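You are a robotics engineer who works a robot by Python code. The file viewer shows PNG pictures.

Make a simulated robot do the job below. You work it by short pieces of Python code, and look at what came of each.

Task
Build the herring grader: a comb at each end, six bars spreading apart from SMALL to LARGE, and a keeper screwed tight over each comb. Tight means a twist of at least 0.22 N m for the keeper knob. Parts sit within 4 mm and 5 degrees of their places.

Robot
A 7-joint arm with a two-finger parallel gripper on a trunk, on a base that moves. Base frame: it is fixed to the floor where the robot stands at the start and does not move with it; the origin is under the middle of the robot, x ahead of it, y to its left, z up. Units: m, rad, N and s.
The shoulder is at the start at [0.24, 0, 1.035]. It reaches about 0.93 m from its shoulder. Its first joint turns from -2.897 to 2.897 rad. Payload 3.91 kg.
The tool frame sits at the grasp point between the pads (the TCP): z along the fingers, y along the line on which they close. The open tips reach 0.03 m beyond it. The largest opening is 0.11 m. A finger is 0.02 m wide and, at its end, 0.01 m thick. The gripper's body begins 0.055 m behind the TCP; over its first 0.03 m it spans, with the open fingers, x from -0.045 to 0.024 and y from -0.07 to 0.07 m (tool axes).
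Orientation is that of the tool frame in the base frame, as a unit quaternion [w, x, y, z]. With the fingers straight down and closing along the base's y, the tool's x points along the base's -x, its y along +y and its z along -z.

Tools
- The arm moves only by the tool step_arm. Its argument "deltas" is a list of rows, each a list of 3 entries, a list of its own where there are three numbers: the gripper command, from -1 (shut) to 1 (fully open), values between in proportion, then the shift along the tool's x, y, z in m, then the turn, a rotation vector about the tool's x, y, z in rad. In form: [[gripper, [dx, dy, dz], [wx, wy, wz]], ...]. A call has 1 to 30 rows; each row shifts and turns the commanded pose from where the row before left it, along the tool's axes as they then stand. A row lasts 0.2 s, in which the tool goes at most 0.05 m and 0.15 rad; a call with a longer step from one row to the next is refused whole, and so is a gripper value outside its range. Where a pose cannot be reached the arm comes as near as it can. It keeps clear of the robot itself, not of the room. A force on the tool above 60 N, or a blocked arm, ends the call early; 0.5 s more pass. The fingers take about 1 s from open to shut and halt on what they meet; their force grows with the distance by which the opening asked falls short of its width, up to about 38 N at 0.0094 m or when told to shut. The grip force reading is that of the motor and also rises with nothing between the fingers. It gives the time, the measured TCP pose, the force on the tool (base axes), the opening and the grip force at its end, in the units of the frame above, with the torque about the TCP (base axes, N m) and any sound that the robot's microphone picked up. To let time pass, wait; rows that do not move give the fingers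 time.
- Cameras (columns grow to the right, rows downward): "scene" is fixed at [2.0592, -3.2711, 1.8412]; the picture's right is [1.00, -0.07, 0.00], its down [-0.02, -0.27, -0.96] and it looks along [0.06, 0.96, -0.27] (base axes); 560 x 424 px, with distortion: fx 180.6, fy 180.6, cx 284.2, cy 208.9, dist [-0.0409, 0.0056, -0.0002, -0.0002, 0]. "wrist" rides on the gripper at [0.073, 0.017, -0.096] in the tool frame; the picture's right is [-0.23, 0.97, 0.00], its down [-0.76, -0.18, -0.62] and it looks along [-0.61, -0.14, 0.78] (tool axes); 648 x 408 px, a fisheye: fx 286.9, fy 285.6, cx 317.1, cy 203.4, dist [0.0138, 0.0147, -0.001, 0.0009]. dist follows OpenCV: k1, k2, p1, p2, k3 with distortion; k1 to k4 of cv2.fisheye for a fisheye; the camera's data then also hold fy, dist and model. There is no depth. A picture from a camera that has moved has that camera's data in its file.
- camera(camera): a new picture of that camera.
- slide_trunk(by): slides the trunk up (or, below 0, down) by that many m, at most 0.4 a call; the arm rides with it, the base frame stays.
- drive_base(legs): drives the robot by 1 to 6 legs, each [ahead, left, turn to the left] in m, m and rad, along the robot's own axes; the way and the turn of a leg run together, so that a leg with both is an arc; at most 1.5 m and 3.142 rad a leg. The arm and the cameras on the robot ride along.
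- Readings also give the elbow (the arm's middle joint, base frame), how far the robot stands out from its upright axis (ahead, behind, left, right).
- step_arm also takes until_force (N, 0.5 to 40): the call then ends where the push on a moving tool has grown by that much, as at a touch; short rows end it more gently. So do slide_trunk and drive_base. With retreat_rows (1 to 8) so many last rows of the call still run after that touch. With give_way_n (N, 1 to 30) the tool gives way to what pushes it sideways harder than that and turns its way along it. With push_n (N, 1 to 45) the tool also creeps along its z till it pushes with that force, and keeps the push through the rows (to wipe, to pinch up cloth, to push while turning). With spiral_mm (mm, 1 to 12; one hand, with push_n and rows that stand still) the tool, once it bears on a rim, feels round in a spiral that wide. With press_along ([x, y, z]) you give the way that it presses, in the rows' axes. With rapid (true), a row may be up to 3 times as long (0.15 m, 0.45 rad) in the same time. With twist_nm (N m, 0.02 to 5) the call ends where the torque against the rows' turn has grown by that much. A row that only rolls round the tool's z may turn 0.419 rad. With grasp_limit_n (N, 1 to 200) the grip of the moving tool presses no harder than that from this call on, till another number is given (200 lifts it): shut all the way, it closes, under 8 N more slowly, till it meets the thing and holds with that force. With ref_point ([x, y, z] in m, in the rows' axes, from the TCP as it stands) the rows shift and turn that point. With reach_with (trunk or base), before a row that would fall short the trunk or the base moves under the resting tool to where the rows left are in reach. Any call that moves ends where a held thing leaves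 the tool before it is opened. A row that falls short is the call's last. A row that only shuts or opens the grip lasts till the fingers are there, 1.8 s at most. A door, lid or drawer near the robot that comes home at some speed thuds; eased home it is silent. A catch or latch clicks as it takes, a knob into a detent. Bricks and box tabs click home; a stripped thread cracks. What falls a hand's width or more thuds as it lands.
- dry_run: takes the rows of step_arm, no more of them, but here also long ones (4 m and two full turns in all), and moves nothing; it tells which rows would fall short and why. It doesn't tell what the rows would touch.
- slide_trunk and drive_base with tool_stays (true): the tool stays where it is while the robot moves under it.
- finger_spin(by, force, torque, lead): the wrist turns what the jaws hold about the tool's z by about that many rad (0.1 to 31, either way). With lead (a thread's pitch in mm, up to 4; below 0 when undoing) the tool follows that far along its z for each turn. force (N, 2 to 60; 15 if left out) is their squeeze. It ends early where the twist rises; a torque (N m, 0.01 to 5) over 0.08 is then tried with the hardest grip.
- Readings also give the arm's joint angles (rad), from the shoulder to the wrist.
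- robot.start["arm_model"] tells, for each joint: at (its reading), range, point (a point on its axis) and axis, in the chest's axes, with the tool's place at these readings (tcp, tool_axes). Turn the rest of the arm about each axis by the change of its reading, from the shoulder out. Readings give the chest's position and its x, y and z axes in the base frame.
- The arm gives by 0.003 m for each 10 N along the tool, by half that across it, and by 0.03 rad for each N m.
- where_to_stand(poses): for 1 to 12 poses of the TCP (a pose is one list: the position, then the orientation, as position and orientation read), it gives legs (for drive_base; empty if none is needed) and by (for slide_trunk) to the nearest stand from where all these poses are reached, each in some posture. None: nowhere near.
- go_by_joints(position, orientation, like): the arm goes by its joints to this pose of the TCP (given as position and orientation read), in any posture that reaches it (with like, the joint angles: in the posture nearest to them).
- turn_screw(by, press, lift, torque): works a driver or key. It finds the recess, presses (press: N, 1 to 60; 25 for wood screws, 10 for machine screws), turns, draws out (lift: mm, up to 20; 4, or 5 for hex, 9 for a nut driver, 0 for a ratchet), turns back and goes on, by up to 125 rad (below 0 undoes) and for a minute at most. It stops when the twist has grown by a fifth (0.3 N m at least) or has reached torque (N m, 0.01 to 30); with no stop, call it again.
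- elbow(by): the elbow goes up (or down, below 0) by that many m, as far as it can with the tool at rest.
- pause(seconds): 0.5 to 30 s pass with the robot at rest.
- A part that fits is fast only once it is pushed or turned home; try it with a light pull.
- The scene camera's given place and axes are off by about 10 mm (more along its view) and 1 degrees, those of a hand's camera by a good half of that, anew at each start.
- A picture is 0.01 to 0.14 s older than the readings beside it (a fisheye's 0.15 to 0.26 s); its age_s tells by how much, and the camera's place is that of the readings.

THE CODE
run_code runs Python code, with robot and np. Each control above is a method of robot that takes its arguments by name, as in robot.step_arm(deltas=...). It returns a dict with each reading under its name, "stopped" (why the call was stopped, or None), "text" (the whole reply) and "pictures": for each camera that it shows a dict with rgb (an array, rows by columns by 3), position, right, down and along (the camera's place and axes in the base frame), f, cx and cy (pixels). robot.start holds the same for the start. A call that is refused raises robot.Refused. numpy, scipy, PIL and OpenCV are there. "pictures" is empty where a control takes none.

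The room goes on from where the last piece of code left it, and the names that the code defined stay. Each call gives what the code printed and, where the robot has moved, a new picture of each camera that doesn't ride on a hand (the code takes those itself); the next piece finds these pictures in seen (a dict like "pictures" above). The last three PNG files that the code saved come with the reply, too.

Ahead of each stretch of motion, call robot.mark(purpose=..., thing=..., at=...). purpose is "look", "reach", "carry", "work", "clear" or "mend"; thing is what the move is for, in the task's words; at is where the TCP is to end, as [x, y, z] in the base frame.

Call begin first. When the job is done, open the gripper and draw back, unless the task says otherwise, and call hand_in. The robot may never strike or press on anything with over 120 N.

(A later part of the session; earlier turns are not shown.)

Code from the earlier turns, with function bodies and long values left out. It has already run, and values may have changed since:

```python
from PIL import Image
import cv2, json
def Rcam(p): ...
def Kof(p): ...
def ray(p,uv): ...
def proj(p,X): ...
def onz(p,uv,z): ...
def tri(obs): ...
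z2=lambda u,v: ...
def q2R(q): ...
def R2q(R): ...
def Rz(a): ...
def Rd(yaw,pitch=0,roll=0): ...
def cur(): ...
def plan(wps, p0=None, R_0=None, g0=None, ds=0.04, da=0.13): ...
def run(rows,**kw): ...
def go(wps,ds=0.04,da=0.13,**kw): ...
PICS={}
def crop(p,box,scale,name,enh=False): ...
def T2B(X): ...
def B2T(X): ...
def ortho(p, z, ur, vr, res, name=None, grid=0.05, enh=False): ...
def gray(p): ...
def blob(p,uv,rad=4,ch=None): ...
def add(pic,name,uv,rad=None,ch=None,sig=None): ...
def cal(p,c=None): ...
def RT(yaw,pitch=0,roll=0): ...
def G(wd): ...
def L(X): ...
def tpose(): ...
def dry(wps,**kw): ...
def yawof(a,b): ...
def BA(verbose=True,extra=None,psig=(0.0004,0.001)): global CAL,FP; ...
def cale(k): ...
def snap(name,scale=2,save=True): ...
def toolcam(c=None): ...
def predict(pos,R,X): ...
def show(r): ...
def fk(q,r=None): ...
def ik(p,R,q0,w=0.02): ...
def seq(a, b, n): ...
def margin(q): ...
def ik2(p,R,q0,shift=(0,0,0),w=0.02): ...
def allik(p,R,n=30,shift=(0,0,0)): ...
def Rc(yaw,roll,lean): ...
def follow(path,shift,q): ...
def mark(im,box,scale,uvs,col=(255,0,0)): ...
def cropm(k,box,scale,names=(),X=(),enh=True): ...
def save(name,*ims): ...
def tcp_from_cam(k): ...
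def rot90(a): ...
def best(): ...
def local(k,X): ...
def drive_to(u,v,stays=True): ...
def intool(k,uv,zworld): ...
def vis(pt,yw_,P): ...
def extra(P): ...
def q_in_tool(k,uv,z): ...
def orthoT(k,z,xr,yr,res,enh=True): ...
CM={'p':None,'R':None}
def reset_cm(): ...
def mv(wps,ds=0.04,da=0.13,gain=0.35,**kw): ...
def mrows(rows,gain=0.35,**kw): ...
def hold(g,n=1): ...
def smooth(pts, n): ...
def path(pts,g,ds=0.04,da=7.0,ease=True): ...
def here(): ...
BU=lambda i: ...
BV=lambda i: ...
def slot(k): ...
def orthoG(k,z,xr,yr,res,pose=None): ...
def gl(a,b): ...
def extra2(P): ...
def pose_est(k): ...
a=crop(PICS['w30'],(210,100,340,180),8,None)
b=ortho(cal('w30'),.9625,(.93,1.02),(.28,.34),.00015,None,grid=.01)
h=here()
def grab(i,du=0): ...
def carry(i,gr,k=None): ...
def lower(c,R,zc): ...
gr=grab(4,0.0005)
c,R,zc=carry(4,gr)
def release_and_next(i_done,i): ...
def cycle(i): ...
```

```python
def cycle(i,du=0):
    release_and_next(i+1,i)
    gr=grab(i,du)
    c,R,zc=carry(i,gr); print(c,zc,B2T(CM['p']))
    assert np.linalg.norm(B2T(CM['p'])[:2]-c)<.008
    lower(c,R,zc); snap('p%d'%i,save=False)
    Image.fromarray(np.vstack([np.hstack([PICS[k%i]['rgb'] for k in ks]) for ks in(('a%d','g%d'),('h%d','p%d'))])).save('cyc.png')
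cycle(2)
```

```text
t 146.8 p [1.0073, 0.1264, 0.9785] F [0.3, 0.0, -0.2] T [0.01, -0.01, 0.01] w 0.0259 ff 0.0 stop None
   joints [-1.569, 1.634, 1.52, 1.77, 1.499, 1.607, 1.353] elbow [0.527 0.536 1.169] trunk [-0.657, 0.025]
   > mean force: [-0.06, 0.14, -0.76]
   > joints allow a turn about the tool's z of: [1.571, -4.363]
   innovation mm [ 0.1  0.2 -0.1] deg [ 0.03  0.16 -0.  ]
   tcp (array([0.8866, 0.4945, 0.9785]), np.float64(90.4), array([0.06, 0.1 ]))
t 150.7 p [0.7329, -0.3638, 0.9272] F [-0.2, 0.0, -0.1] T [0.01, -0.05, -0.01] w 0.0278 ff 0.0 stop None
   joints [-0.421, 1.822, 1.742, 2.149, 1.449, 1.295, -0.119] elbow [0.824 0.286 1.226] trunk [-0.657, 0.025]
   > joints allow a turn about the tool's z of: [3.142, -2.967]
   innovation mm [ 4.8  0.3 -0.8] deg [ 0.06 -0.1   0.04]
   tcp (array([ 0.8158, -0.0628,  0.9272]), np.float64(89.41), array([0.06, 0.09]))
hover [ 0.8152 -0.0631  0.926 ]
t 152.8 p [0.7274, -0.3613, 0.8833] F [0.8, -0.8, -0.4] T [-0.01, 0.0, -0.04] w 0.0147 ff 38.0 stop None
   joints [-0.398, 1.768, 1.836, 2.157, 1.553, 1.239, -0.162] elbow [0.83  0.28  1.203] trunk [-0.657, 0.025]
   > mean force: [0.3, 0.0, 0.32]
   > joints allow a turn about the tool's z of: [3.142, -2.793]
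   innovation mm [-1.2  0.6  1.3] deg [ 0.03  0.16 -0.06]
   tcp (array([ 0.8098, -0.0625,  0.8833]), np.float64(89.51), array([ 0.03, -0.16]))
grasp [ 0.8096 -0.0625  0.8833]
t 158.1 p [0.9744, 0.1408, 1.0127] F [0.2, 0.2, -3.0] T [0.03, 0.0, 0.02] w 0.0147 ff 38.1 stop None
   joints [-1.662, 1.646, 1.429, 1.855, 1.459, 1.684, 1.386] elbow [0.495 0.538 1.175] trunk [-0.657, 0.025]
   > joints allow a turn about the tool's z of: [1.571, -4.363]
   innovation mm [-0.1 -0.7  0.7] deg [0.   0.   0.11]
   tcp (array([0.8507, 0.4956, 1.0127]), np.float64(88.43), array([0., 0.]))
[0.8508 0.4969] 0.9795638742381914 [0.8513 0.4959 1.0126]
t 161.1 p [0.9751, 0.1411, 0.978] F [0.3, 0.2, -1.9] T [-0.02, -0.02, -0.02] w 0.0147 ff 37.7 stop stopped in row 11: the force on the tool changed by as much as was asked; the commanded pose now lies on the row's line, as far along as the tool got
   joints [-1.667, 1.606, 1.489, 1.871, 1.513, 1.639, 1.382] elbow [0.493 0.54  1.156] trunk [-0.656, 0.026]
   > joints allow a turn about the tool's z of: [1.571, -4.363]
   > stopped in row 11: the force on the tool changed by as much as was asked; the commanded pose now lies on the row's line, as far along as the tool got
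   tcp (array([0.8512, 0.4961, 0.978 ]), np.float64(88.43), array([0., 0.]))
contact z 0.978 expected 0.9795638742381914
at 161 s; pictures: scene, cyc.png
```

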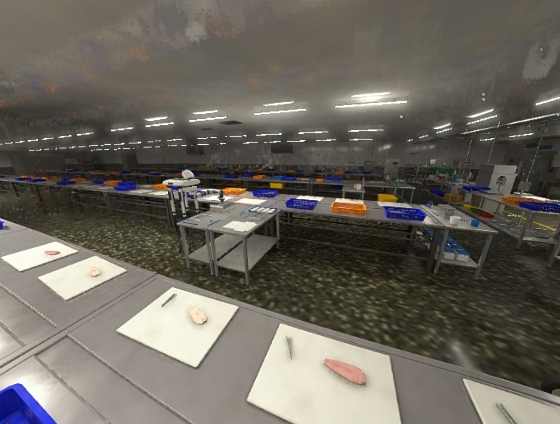

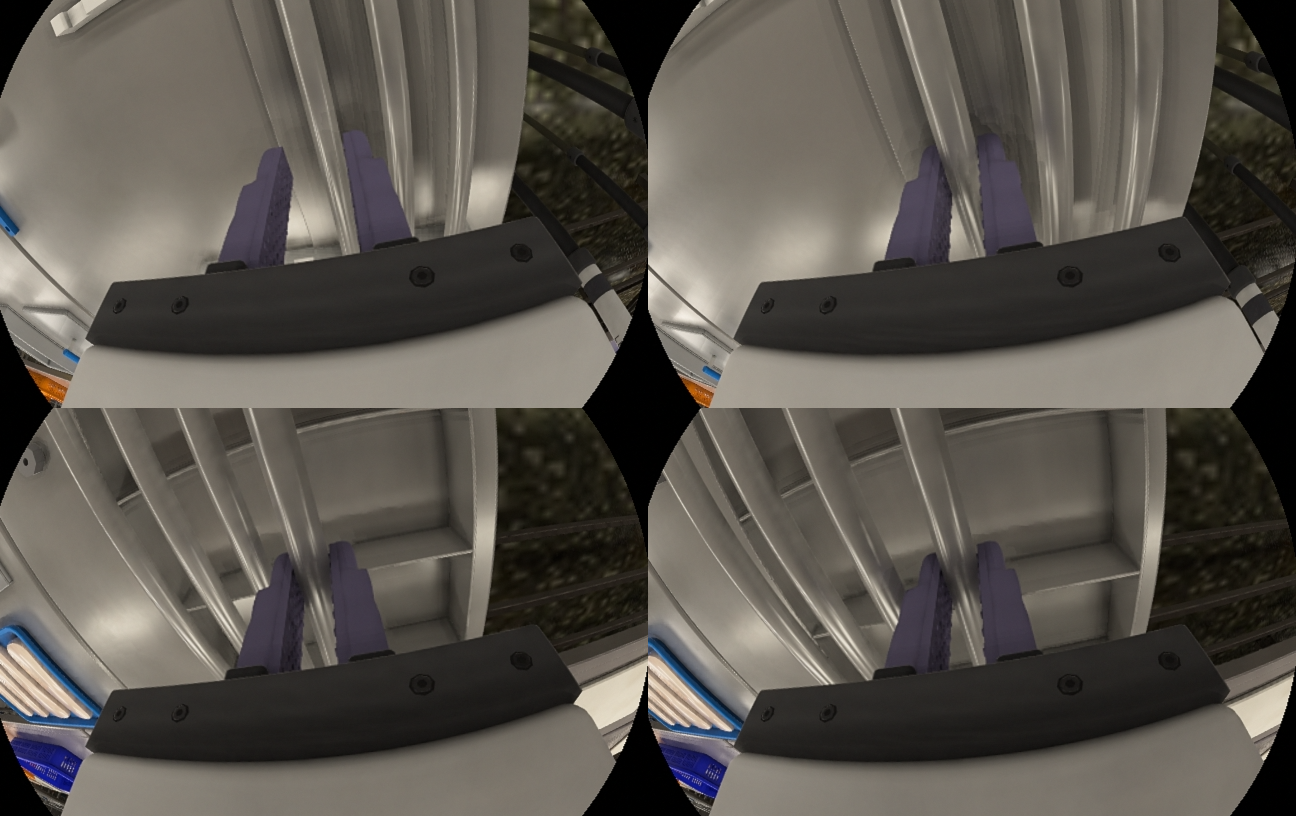

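```python
_mv=mv
def mv(wps,ds=0.04,da=0.13,gain=0.35,**kw):
    rows=plan(wps,p0=CM['p'],R_0=CM['R'],ds=ds,da=da)
    if len(rows)<=30:
        t=robot.dry_run(deltas=rows)['text']; assert 'every row' in t,t
    return mrows(rows,gain,**kw)
cycle(1)
```

```text
t 161.8 p [0.9753, 0.1413, 0.9778] F [0.3, -1.2, -0.3] T [-0.01, -0.02, 0.02] w 0.0259 ff 0.1 stop None
   joints [-1.667, 1.606, 1.489, 1.869, 1.513, 1.639, 1.384] elbow [0.493 0.54  1.156] trunk [-0.656, 0.026]
   > mean force: [-0.01, -0.02, -0.54]
   > joints allow a turn about the tool's z of: [1.571, -4.363]
   innovation mm [ 0.1  0.3 -0.2] deg [-0.06  0.1  -0.  ]
   tcp (array([0.8514, 0.4964, 0.9778]), np.float64(88.43), array([-0.07, -0.09]))
t 165.8 p [0.6926, -0.349, 0.927] F [-0.1, -0.5, -0.4] T [0.0, -0.01, 0.04] w 0.028 ff 0.0 stop None
   joints [-0.414, 1.803, 1.71, 2.258, 1.477, 1.316, -0.248] elbow [0.828 0.285 1.22 ] trunk [-0.656, 0.026]
   > joints allow a turn about the tool's z of: [3.142, -2.793]
   innovation mm [ 3.9 -1.4 -1. ] deg [-0.16  0.03 -0.22]
   tcp (array([ 0.7729, -0.0641,  0.927 ]), np.float64(89.67), array([-0.16, -0.03]))
hover [ 0.7727 -0.0637  0.9273]
t 167.5 p [0.6894, -0.3463, 0.8816] F [0.9, 0.0, -0.1] T [0.05, -0.04, 0.0] w 0.0149 ff 38.0 stop None
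   joints [-0.384, 1.749, 1.824, 2.26, 1.592, 1.264, -0.281] elbow [0.834 0.276 1.197] trunk [-0.656, 0.026]
   > mean force: [0.25, -0.25, 0.3]
   > joints allow a turn about the tool's z of: [3.142, -2.618]
   innovation mm [-0.1 -0.1 -0.4] deg [-0.    0.    0.04]
   tcp (array([ 0.7689, -0.0628,  0.8816]), np.float64(89.41), array([0., 0.]))
grasp [ 0.7689 -0.0636  0.8818]
t 172.7 p [0.9418, 0.1579, 1.0133] F [-0.8, 0.2, -2.8] T [0.0, 0.0, 0.01] w 0.0149 ff 38.3 stop None
   joints [-1.77, 1.672, 1.431, 1.946, 1.426, 1.667, 1.426] elbow [0.459 0.536 1.179] trunk [-0.656, 0.026]
   > joints allow a turn about the tool's z of: [1.571, -4.014]
   innovation mm [-0.7  2.5  1.3] deg [-0.35 -0.09 -0.11]
   tcp (array([0.8141, 0.4992, 1.0133]), np.float64(86.84), array([-0.35,  0.11]))
[0.8148 0.4957] 0.97808797966317 [0.8134 0.4992 1.0123]
t 175.5 p [0.9401, 0.1538, 0.977] F [-0.2, 1.5, -1.9] T [0.03, 0.03, 0.02] w 0.0149 ff 37.9 stop stopped in row 11: the force on the tool changed by as much as was asked; the commanded pose now lies on the row's line, as far along as the tool got
   joints [-1.773, 1.628, 1.492, 1.972, 1.487, 1.618, 1.417] elbow [0.455 0.533 1.163] trunk [-0.653, 0.029]
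   > joints allow a turn about the tool's z of: [1.571, -4.363]
   > stopped in row 11: the force on the tool changed by as much as was asked; the commanded pose now lies on the row's line, as far along as the tool got
   tcp (array([0.814 , 0.4948, 0.977 ]), np.float64(86.68), array([ 0.25, -0.04]))
contact z 0.977 expected 0.97808797966317
at 176 s; pictures: scene, cyc.png
```

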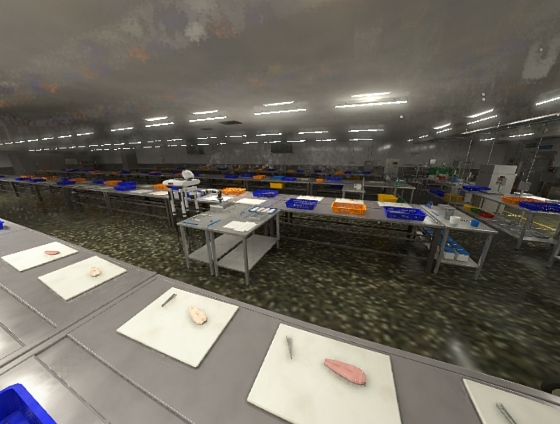

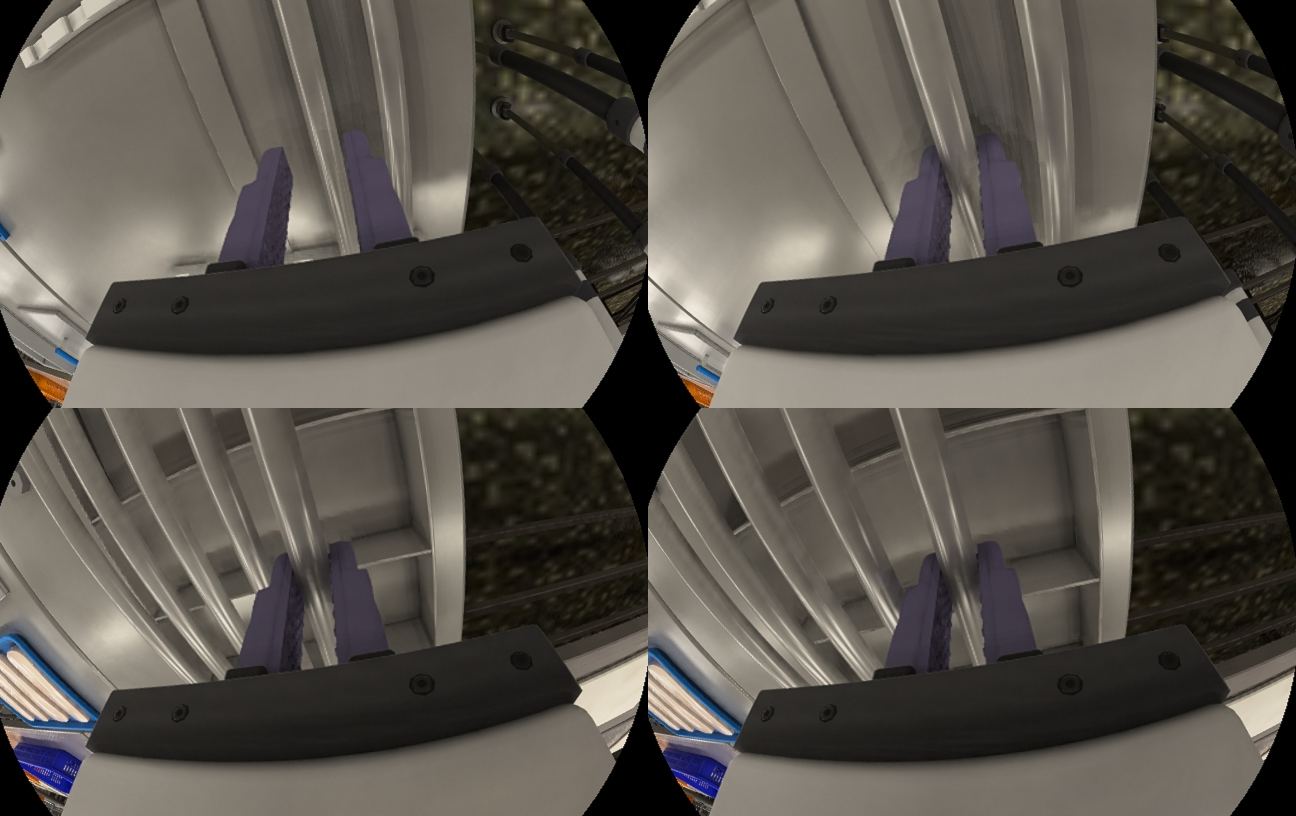

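```python
cycle(0)
```

```text
t 176.3 p [0.9399, 0.1535, 0.9776] F [-0.1, 0.4, 0.5] T [0.02, -0.01, 0.03] w 0.026 ff 0.2 stop None
   joints [-1.773, 1.628, 1.492, 1.976, 1.487, 1.616, 1.414] elbow [0.455 0.533 1.163] trunk [-0.653, 0.029]
   > mean force: [-0.09, 0.23, -0.78]
   > joints allow a turn about the tool's z of: [1.571, -4.363]
   innovation mm [-0.1 -0.4  0.6] deg [0. 0. 0.]
   tcp (array([0.814 , 0.4944, 0.9776]), np.float64(86.68), array([ 0.25, -0.04]))
t 180.3 p [0.6504, -0.3292, 0.927] F [-1.1, 0.7, -0.3] T [-0.01, -0.01, -0.02] w 0.0282 ff 0.1 stop None
   joints [-0.379, 1.812, 1.716, 2.37, 1.508, 1.297, -0.389] elbow [0.828 0.268 1.228] trunk [-0.66, 0.022]
   > joints allow a turn about the tool's z of: [3.316, -2.618]
   innovation mm [-0.6  0.7 -1. ] deg [0.19 0.13 0.2 ]
   tcp (array([ 0.7264, -0.0616,  0.927 ]), np.float64(89.25), array([ 0.19, -0.13]))
hover [ 0.7271 -0.0623  0.9265]
t 181.9 p [0.6494, -0.3304, 0.8839] F [0.5, 0.1, -0.2] T [-0.01, 0.0, -0.03] w 0.0149 ff 38.2 stop None
   joints [-0.346, 1.756, 1.834, 2.353, 1.62, 1.253, -0.422] elbow [0.838 0.261 1.203] trunk [-0.66, 0.022]
   > mean force: [0.86, 0.18, -0.06]
   > joints allow a turn about the tool's z of: [3.316, -2.618]
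   innovation mm [-1.1 -0.8  1.9] deg [-0.25 -0.03 -0.22]
   tcp (array([ 0.7259, -0.0631,  0.8839]), np.float64(89.67), array([-0.25,  0.03]))
grasp [ 0.7262 -0.0631  0.8835]
t 187.1 p [0.9106, 0.1709, 1.0136] F [0.4, 0.9, -3.0] T [-0.01, -0.02, 0.02] w 0.0149 ff 38.1 stop None
   joints [-1.868, 1.684, 1.44, 2.03, 1.412, 1.641, 1.475] elbow [0.42  0.529 1.192] trunk [-0.66, 0.022]
   > joints allow a turn about the tool's z of: [1.396, -3.316]
   innovation mm [1.5 2.6 1.6] deg [-0.1  -0.06 -0.1 ]
   tcp (array([0.7803, 0.4996, 1.0136]), np.float64(85.03), array([-0.09,  0.07]))
[0.7788 0.4962] 0.9798369529986901 [0.7811 0.4988 1.0132]
t 190.0 p [0.9068, 0.1671, 0.9783] F [2.1, -2.2, -2.1] T [0.01, -0.02, -0.01] w 0.0149 ff 38.3 stop stopped in row 11: the force on the tool changed by as much as was asked; the commanded pose now lies on the row's line, as far along as the tool got
   joints [-1.876, 1.644, 1.504, 2.061, 1.477, 1.593, 1.464] elbow [0.419 0.531 1.172] trunk [-0.659, 0.024]
   > joints allow a turn about the tool's z of: [1.396, -4.538]
   > stopped in row 11: the force on the tool changed by as much as was asked; the commanded pose now lies on the row's line, as far along as the tool got
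   tcp (array([0.7782, 0.4946, 0.9783]), np.float64(85.03), array([0., 0.]))
contact z 0.9783 expected 0.9798369529986901
at 190 s; pictures: scene, cyc.png
```

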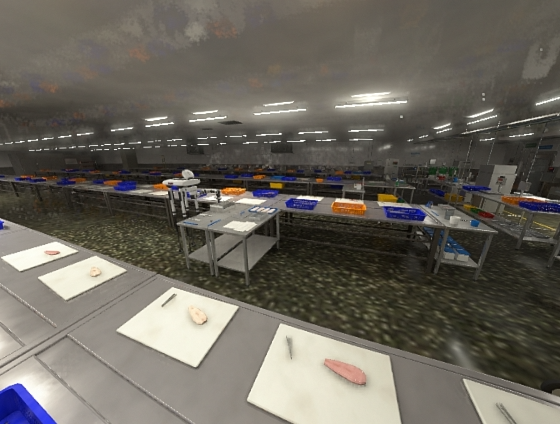

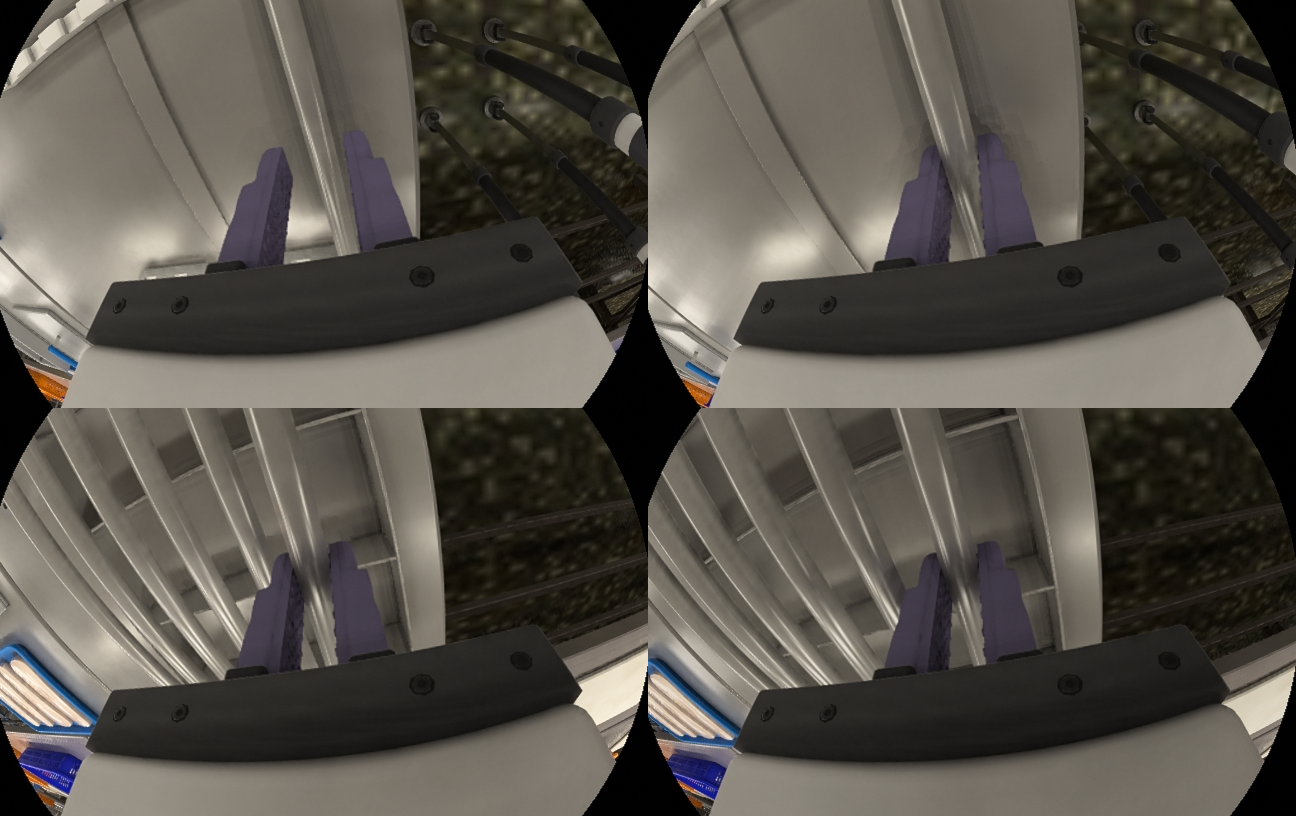

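```python
reset_cm(); h=here()
robot.mark(purpose='clear',thing='bar 6',at=L(T2B([h[0],h[1],1.03])))
mrows(hold(G(.026),1),gain=.5)
robot.mark(purpose='reach',thing='keeper',at=L(T2B([.901,-.341,.879])))
mv(path([h,[h[0],h[1],1.05,h[3]],[.82,.40,1.09,92],[.85,.33,1.09,100]],G(.036),ds=.04),da=.15,gain=.8); snap('w32');
save('o13',ortho(cal('w32'),.9625,(.71,1.03),(.27,.37),.0003,None,grid=.02))
```

```text
t 190.7 p [0.9068, 0.1695, 0.9789] F [0.3, 0.2, 0.4] T [-0.01, 0.02, 0.02] w 0.0257 ff 0.1 stop None
   joints [-1.88, 1.642, 1.504, 2.061, 1.477, 1.593, 1.466] elbow [0.418 0.533 1.173] trunk [-0.659, 0.024]
   > mean force: [1.22, -0.98, -0.23]
   > joints allow a turn about the tool's z of: [1.396, -4.538]
   innovation mm [-0.9  2.2  0.6] deg [0. 0. 0.]
   tcp (array([0.7773, 0.4969, 0.9789]), np.float64(85.03), array([0., 0.]))
t 192.8 p [0.9097, -0.0146, 1.0912] F [-0.9, 0.1, 0.6] T [0.0, 0.0, -0.02] w 0.0358 ff 0.0 stop None
   joints [-1.532, 1.897, 1.319, 2.108, 1.168, 1.611, 0.766] elbow [0.542 0.513 1.266] trunk [-0.659, 0.024]
   > joints allow a turn about the tool's z of: [2.269, -0.349]
   innovation mm [-1.1 -2.8  1.2] deg [-0.02 -0.16  0.18]
   tcp (array([0.8489, 0.3272, 1.0912]), np.float64(99.82), array([-0.04,  0.16]))
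at 193 s; pictures: scene, w32.png, o13.png
```

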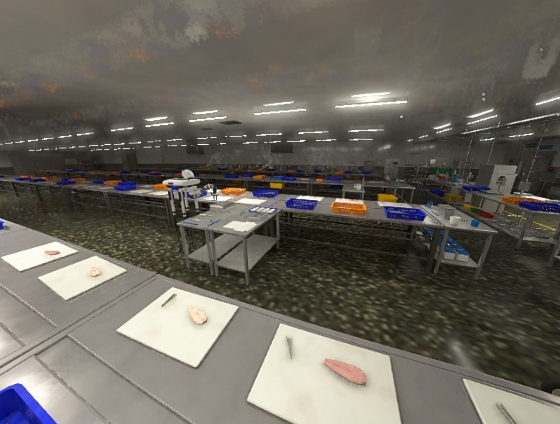

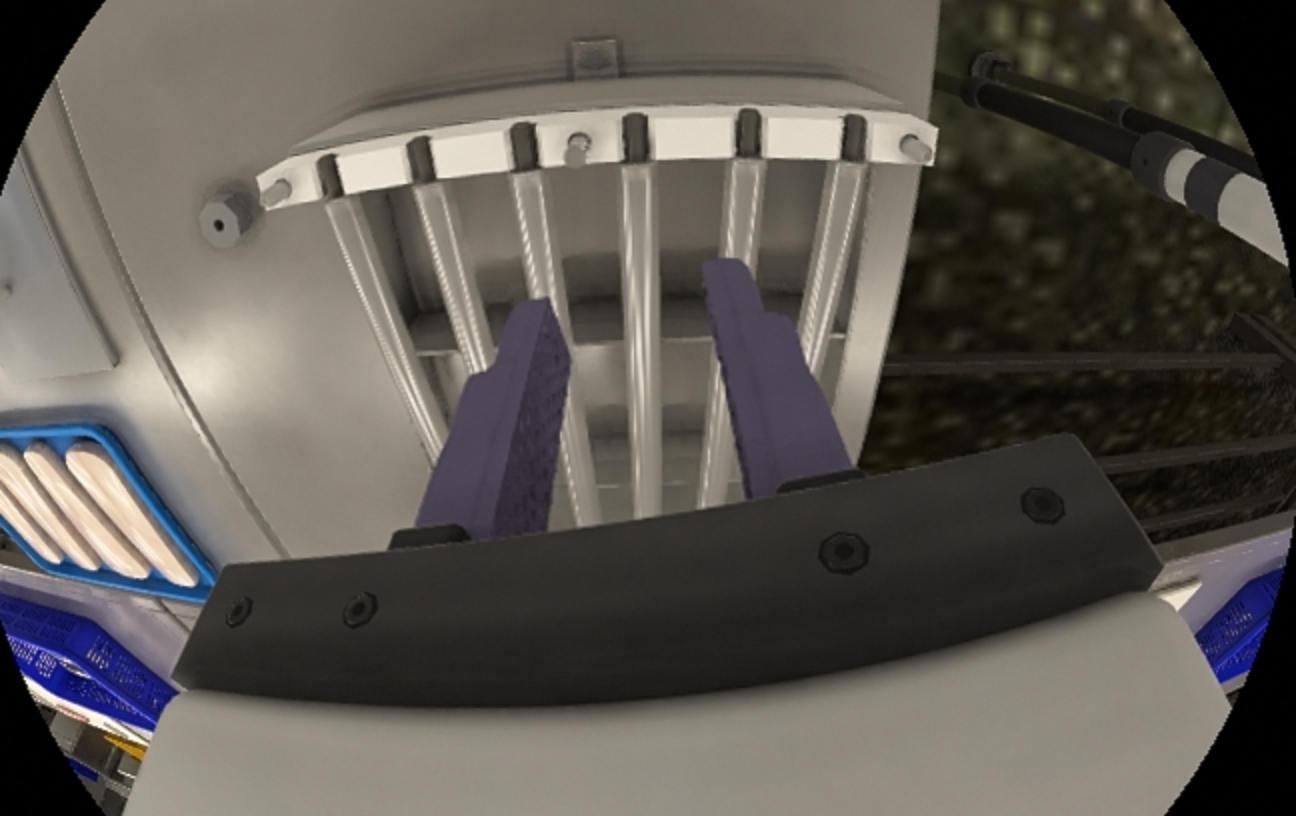

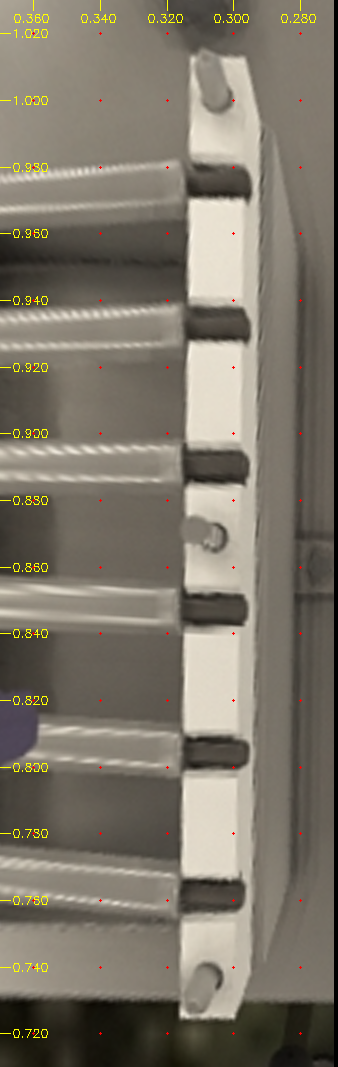

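```python
print(add('w32','nL',(109,112.5),4)); add('w32','sL',(287.5,78.5),sig=.6)
CM['p'],CM['R']=best(); h=here()
wps=path([h,[.88,0,1.06,140],[.901,-.341,1.0,180],[.901,-.341,.935,180]],G(.036),ds=.045)
mv(wps,da=.15,gain=.8); snap('w33');
```

```text
[109.0578 112.175 ]
t 196.9 p [0.7077, -0.6524, 0.9353] F [0.3, 0.1, -0.5] T [0.01, 0.02, -0.01] w 0.0358 ff 0.0 stop None
   joints [0.386, 1.695, 1.796, 1.045, 1.353, 1.438, -1.41] elbow [0.809 0.005 1.179] trunk [-0.659, 0.024]
   > joints allow a turn about the tool's z of: [4.363, -1.571]
   innovation mm [-0.4  1.2  0.3] deg [-0.07  0.25  0.01]
   tcp (array([ 0.9006, -0.3398,  0.9353]), np.float64(179.99), array([ 0.25, -0.07]))
at 197 s; pictures: scene, w33.png
```

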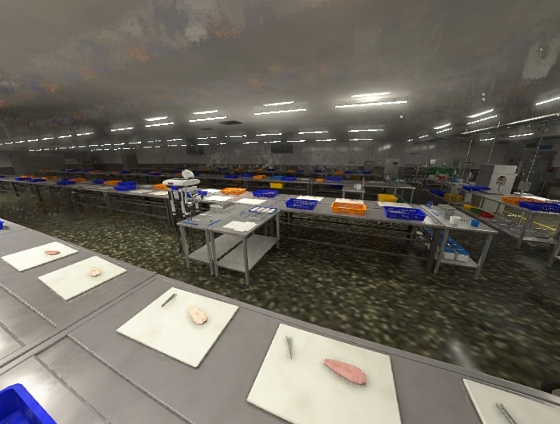

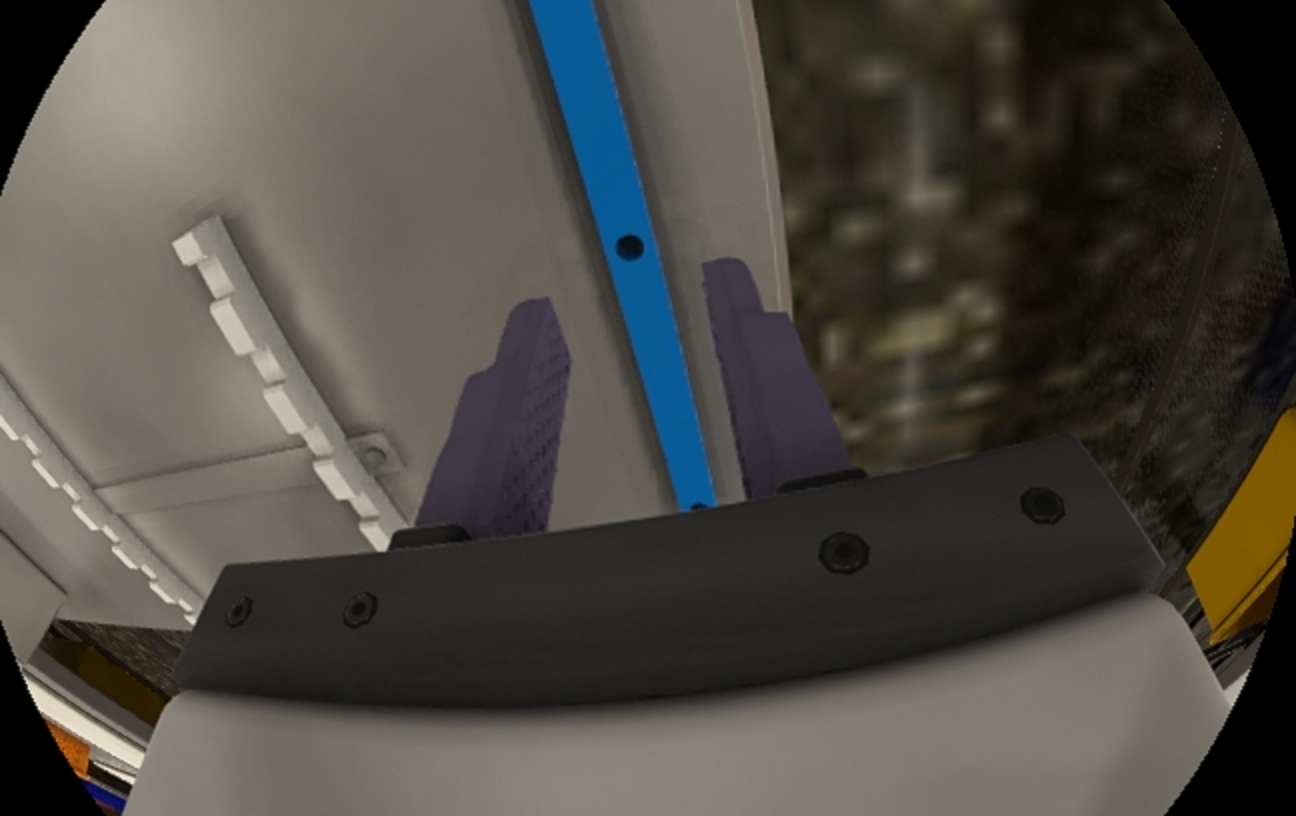

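```python
b=add('w33','ka1',(314.5,123),10,2); print(b)
BA(['k','n'],extra=extra2,psig=(0.0009,0.0018))
X=intool('w33',b,.855)[0]; print(X)
a=orthoT('w33',X[2],(-.135,.08),(-.025,.025),.0002,enh=False)
save('o14',a,crop(PICS['w25'],(20,170,80,230),10,None,True),crop(PICS['w17'],(120,0,180,40),10,None,True))
```

```text
[314.6154 123.0785]
CAL mm [0.0321 3.7496 4.3784] deg [-0.0554 -0.0877  0.2874] sd [0.4125 0.481  0.6057] [0.0723 0.0678 0.0661] rms 0.6274015577819403 FP [ 0.0008  0.0096  0.0298 -0.0004  0.0001]
ka0 [ 0.7719 -0.3374  0.8585] sd [1.2 2.1 2.3] [('w1', 0.1), ('w2', 0.1)]
ka1 [ 0.8993 -0.3375  0.8579] sd [0.7 0.9 1.4] [('w1', 0.1), ('w2', 0.2), ('w33', 0.0), ('w7', 0.1)]
kb1 [ 1.2305 -0.1893  0.8553] sd [1.1 1.5 1.8] [('w2', 0.1), ('w24', 0.1), ('w3', 0.1)]
kb2 [ 1.234  -0.0599  0.8552] sd [0.8 0.9 1.2] [('w2', 0.1), ('w24', 0.2), ('w3', 0.2), ('w4', 0.0), ('w5', 0.2), ('w6', 0.2), ('w8', 0.3)]
nL [1.1251 0.3375 0.8715] sd [1.3 0.7 1.6] [('w12', 0.0), ('w2', 0.1), ('w30', 0.0), ('w32', 0.1)]
nR [ 1.15   -0.1643  0.8685] sd [1.  1.3 1.9] [('w2', 0.1), ('w24', 0.1)]
[-0.003  -0.0017  0.0803]
at 197 s; pictures: o14.png
```

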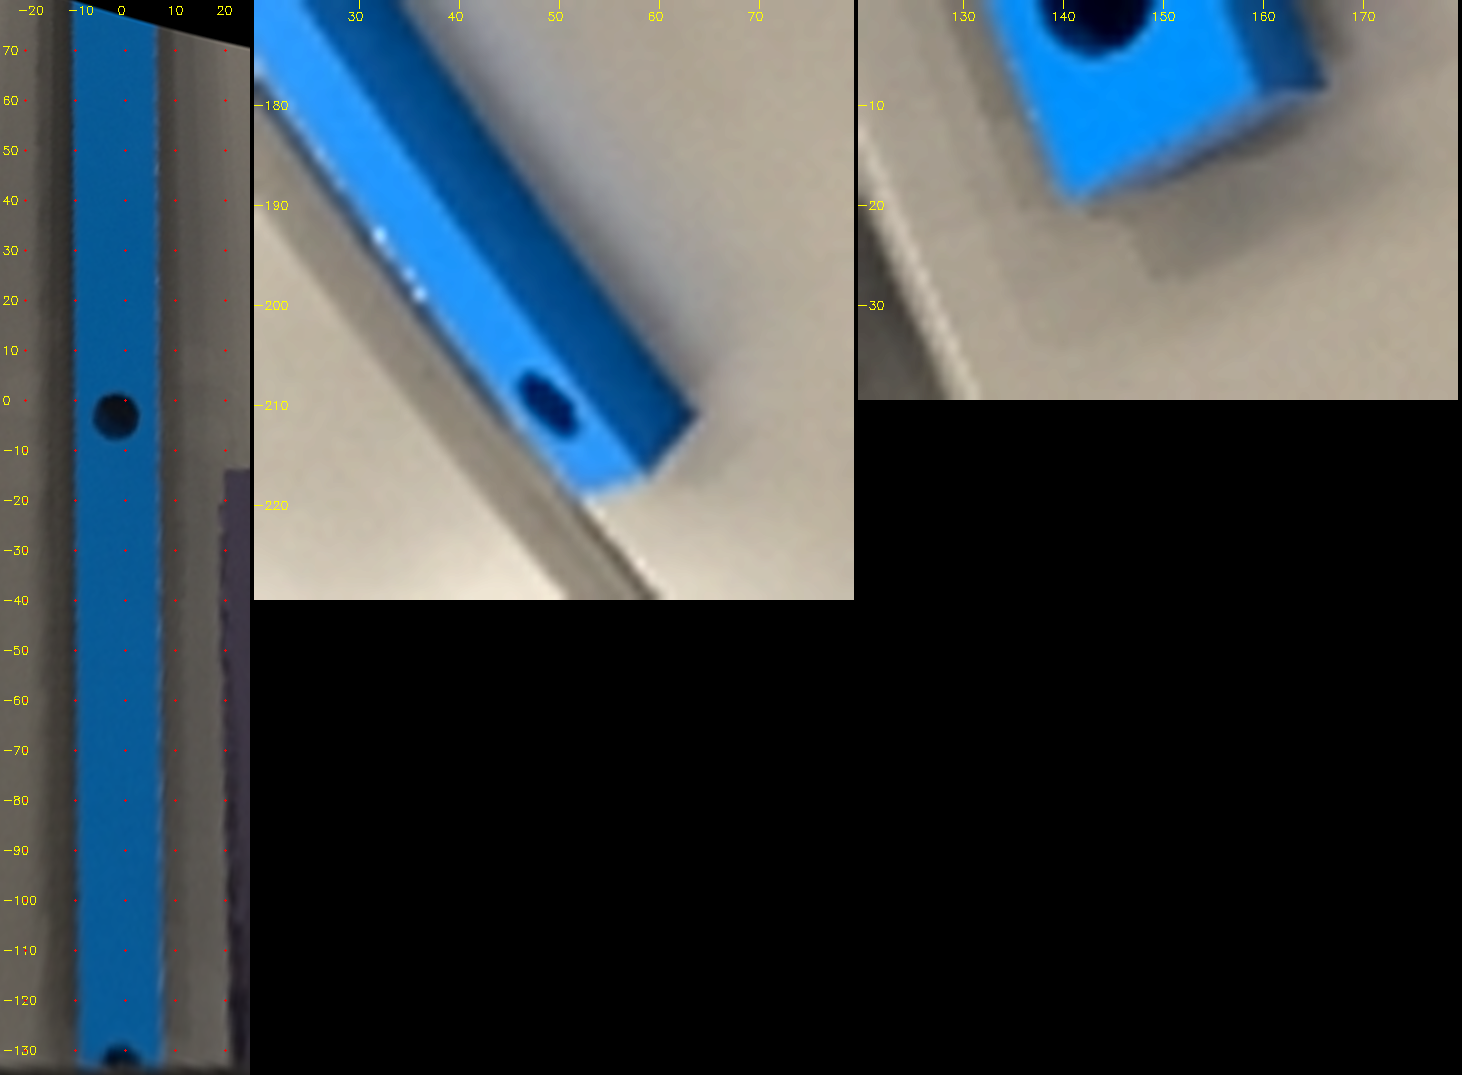

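```python
q=cale('w25'); top=onz(q,[(58.8,217)],.8555)[0]; d=ray(q,[(63.8,211)])[0]; s_=np.linalg.norm((top-q['position'])[:2])/np.linalg.norm(d[:2]); print('thickness',top[2]-(q['position']+s_*d)[2])
X=intool('w33',b,.856)[0]; CM['p'],CM['R']=best(); c=CM['p']+CM['R']@X; print(B2T(c))
yk=tpose()[1]%360+0.3
r=mv([([c[0],c[1],.895],RT(yk),G(.03),.02),([c[0],c[1],.878],None,G(.03),.008)],gain=.6)
snap('w34',save=False)
X=intool('w34',blob(PICS['w34'],proj(cal('w34'),[[c[0],c[1],.856]])[0],14,2),.856); print('hole in tool',X,B2T(best()[0]))
save('c13',crop(PICS['w34'],(200,0,440,270),3,None))
```

```text
thickness 0.010056162792674406
[ 0.898  -0.3375  0.8555]
t 198.1 p [0.7063, -0.6488, 0.8815] F [1.5, 1.3, 2.2] T [0.03, -0.07, -0.01] w 0.0303 ff 0.2 stop None
   joints [0.389, 1.62, 1.836, 1.044, 1.391, 1.368, -1.421] elbow [0.81  0.007 1.151] trunk [-0.659, 0.024]
   > joints allow a turn about the tool's z of: [4.363, -1.571]
   innovation mm [-0.1  0.6  3.5] deg [ 0.09 -0.13 -0.03]
   tcp (array([ 0.8979, -0.337 ,  0.8815]), np.float64(-179.68), array([-0.13,  0.09]))
hole in tool [[-0.0005  0.0009  0.0255]] [ 0.8983 -0.3369  0.88  ]
at 198 s; pictures: scene, c13.png
```

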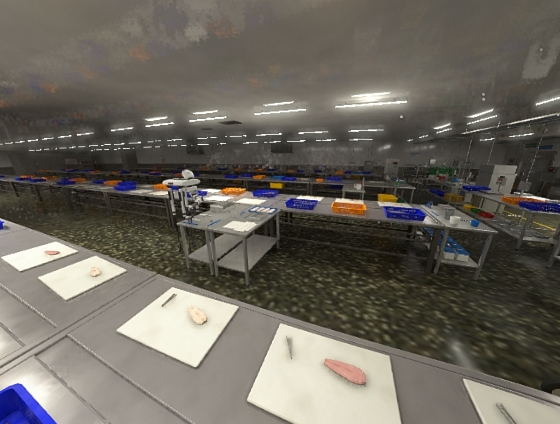

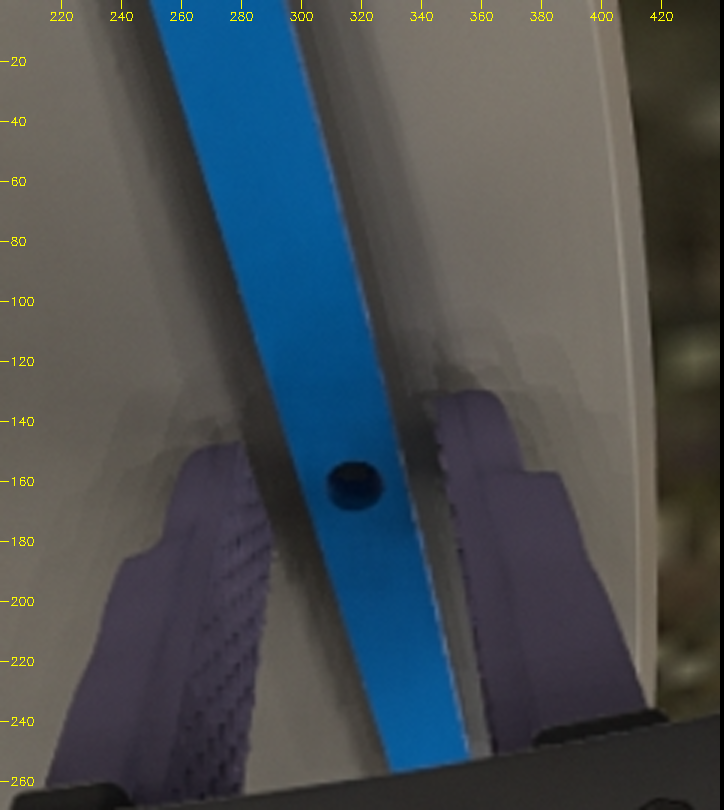

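```python
def keeper_edges(k,z,xr=(0.015,0.065),yr=(-.02,.02)):
    xs=np.linspace(*xr,21); ys=np.arange(yr[0],yr[1],.00005); X,Y=np.meshgrid(xs,ys,indexing='ij')
    uv=proj(toolcam(),np.c_[X.ravel(),Y.ravel(),np.full(X.size,z)]).astype(np.float32).reshape(X.shape+(2,))
    im=cv2.remap(PICS[k]['rgb'].astype(np.float32),uv[...,0],uv[...,1],cv2.INTER_LINEAR); s_=im[...,2]-im[...,0]
    lo=[];hi=[]
    for row in s_:
        th=(np.percentile(row,85)+np.percentile(row,10))/2; j=np.where(row>th)[0]; lo.append(ys[j[0]]);hi.append(ys[j[-1]])
    a=np.polyfit(xs,lo,1);b_=np.polyfit(xs,hi,1); return a,b_,np.mean(np.array(hi)-lo)
print(keeper_edges('w34',.022),keeper_edges('w33',.079))
for z in(.019,.021,.023): print(z,onz(toolcam(),[(317.5,161.5)],z))
print(onz(toolcam(),[b],.079),onz(toolcam(),[b],.076))
print(B2T(tcp_from_cam('w33')[0]),B2T(tcp_from_cam('w34')[0]))
```

```text
(array([-0.    , -0.0068]), array([0.0022, 0.0091]), np.float64(0.01600238095238141)) (array([-0.0057, -0.0099]), array([-0.0063,  0.0066]), np.float64(0.016488095238095708))
0.019 [[0.003  0.0014 0.019 ]]
0.021 [[0.0019 0.0012 0.021 ]]
0.023 [[0.0008 0.0009 0.023 ]]
[[-0.0025 -0.0016  0.079 ]] [[-0.0013 -0.0013  0.076 ]]
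[ 0.9    -0.3383  0.9344] [ 0.8987 -0.3368  0.8786]
at 198 s; pictures: none, as the robot has not moved
```

```python
mrows([[G(.03),[0.001,0.0005,-.001],[0,0,0]]]+hold(-1,3),gain=.5); snap('w35',save=False); GK=best()
mrows([[-1,[0,0,-.006],[0,0,0]]]*3+hold(-1,2),gain=.5); snap('w36',save=False)
save('c13',*[crop(PICS[k],(200,0,440,270),3,None) for k in('w35','w36')])
for k in('w35','w36'): print(keeper_edges(k,.021))
print(B2T(GK[0]),np.degrees(GK[1][2]))
```

```text
t 199.4 p [0.7074, -0.6512, 0.8801] F [0.3, -0.1, 0.2] T [0.02, 0.01, 0.01] w 0.0148 ff 37.4 stop None
   joints [0.391, 1.62, 1.836, 1.037, 1.389, 1.368, -1.415] elbow [0.807 0.007 1.148] trunk [-0.659, 0.024]
   > mean force: [-0.03, 0.2, 0.88]
   > joints allow a turn about the tool's z of: [4.363, -1.571]
   innovation mm [ 0.9 -1.1 -1. ] deg [ 0.06  0.06 -0.01]
   tcp (array([ 0.8998, -0.3388,  0.8801]), np.float64(-179.68), array([-0.02,  0.11]))
t 200.5 p [0.7083, -0.6503, 0.8978] F [-0.5, 0.1, -0.5] T [-0.01, 0.01, -0.01] w 0.0148 ff 37.2 stop None
   joints [0.389, 1.644, 1.822, 1.038, 1.375, 1.395, -1.414] elbow [0.809 0.004 1.16 ] trunk [-0.659, 0.024]
   > mean force: [0.27, -0.31, -0.46]
   > joints allow a turn about the tool's z of: [4.363, -1.571]
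   innovation mm [ 0.9  0.6 -0.8] deg [ 0.01 -0.08 -0.01]
   tcp (array([ 0.9003, -0.3376,  0.8978]), np.float64(-179.68), array([-0.13,  0.09]))
(array([-0.0005, -0.0079]), array([0.0021, 0.0082]), np.float64(0.016197619047619512))
(array([ 0.0005, -0.008 ]), array([0.0002, 0.0082]), np.float64(0.016116666666667123))
[ 0.8997 -0.3374  0.8799] [ -0.0143  -0.0447 -57.2958]
at 201 s; pictures: scene, c13.png
```

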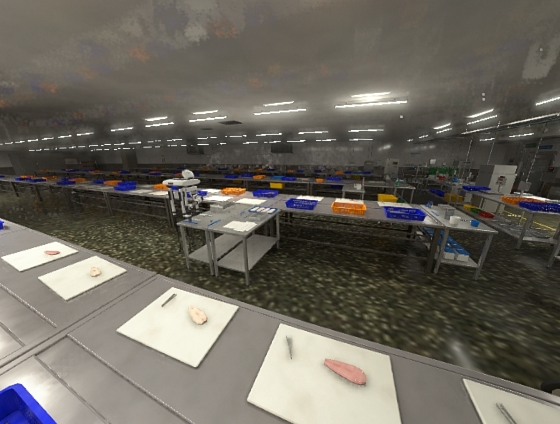

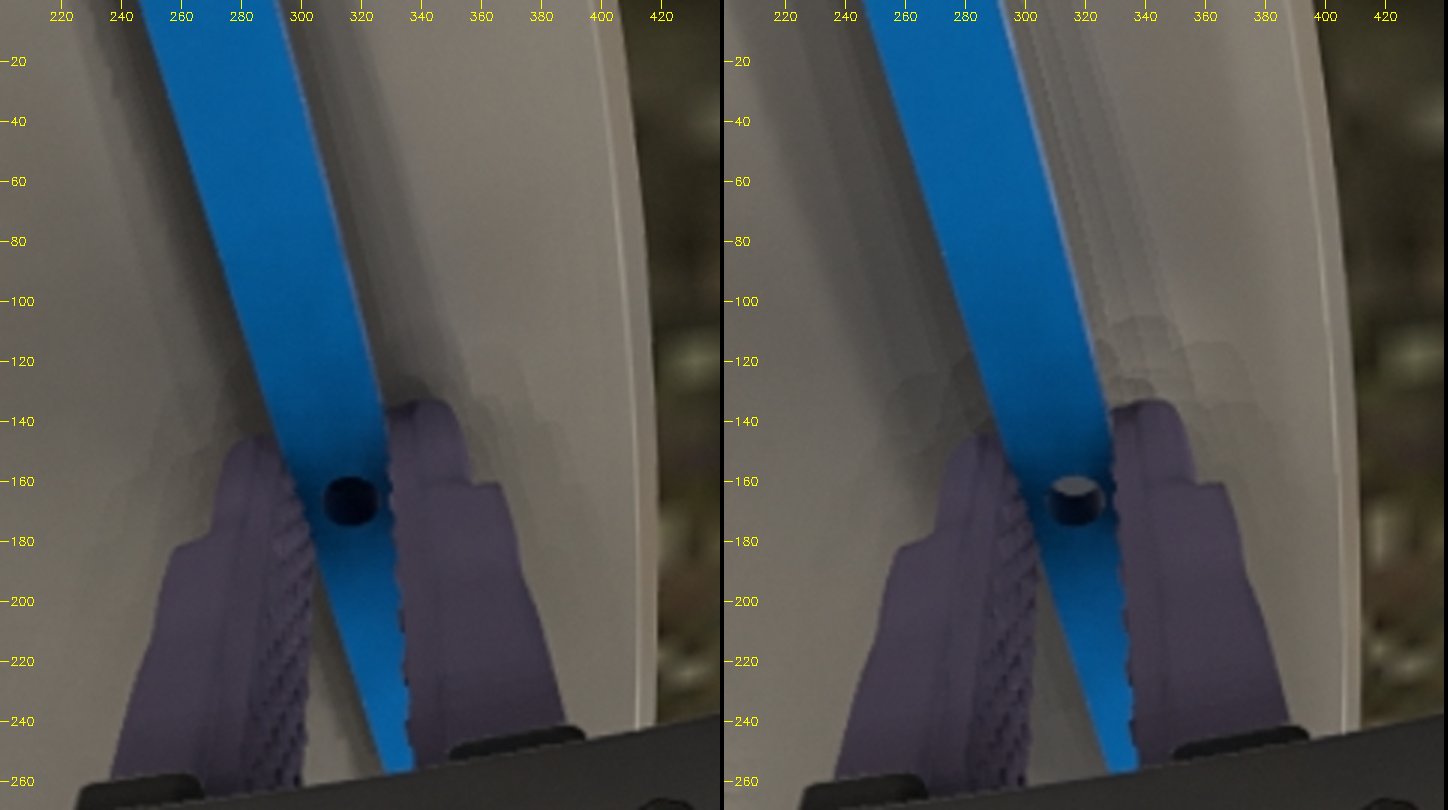

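```python
robot.mark(purpose='carry',thing='keeper over the SMALL comb',at=L(T2B([.8705,.686,.999])))
CM['p'],CM['R']=best(); h=here()
wps=path([h,[h[0],h[1]+.02,1.03,h[3]],[.90,.15,1.08,180],[.895,.61,1.075,179.45]],-1,ds=.034)
print(len(wps)); 
t=robot.dry_run(deltas=plan(wps[::2]+wps[-1:],p0=CM['p'],R_0=CM['R'],ds=1,da=1))['text']; print(t); assert 'every row' in t
r=mv(wps,da=.15,gain=.8); snap('w37');
save('o13',ortho(cal('w37'),.9625,(.71,1.03),(.62,.72),.0003,None,grid=.02))
```

```text
32
Traceback (most recent call last):
  File "code76", line 6, in <module>
    t=robot.dry_run(deltas=plan(wps[::2]+wps[-1:],p0=CM['p'],R_0=CM['R'],ds=1,da=1))['text']; print(t); assert 'every row' in t
      ~~~~~~~~~~~~~^^^^^^^^^^^^^^^^^^^^^^^^^^^^^^^^^^^^^^^^^^^^^^^^^^^^^^^^^^^^^^^^^
Refused: the rows must be a list of 1 to 30 entries
at 201 s; pictures: none, as the robot has not moved
```

```python
wps=path([h,[h[0],h[1]+.02,1.03,h[3]],[.90,.15,1.08,180],[.895,.61,1.075,179.45]],-1,ds=.037)
print(len(wps))
r=mv(wps,da=.15,gain=.8); snap('w37');
save('o13',ortho(cal('w37'),.9625,(.71,1.03),(.62,.72),.0003,None,grid=.02))
```

```text
30
t 207.0 p [1.0571, 0.2314, 1.0693] F [-0.5, 0.7, 0.0] T [0.02, 0.01, -0.02] w 0.0148 ff 38.1 stop None
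   joints [-1.51, 1.742, 1.44, 1.344, 1.431, 1.74, 0.148] elbow [0.549 0.528 1.212] trunk [-0.659, 0.024]
   > joints allow a turn about the tool's z of: [2.793, -3.142]
   innovation mm [-1.6  0.5 -5.7] deg [ 0.05 -0.36  0.05]
   tcp (array([0.8934, 0.6105, 1.0693]), np.float64(179.4), array([-0.36,  0.05]))
at 207 s; pictures: scene, w37.png, o13.png
```

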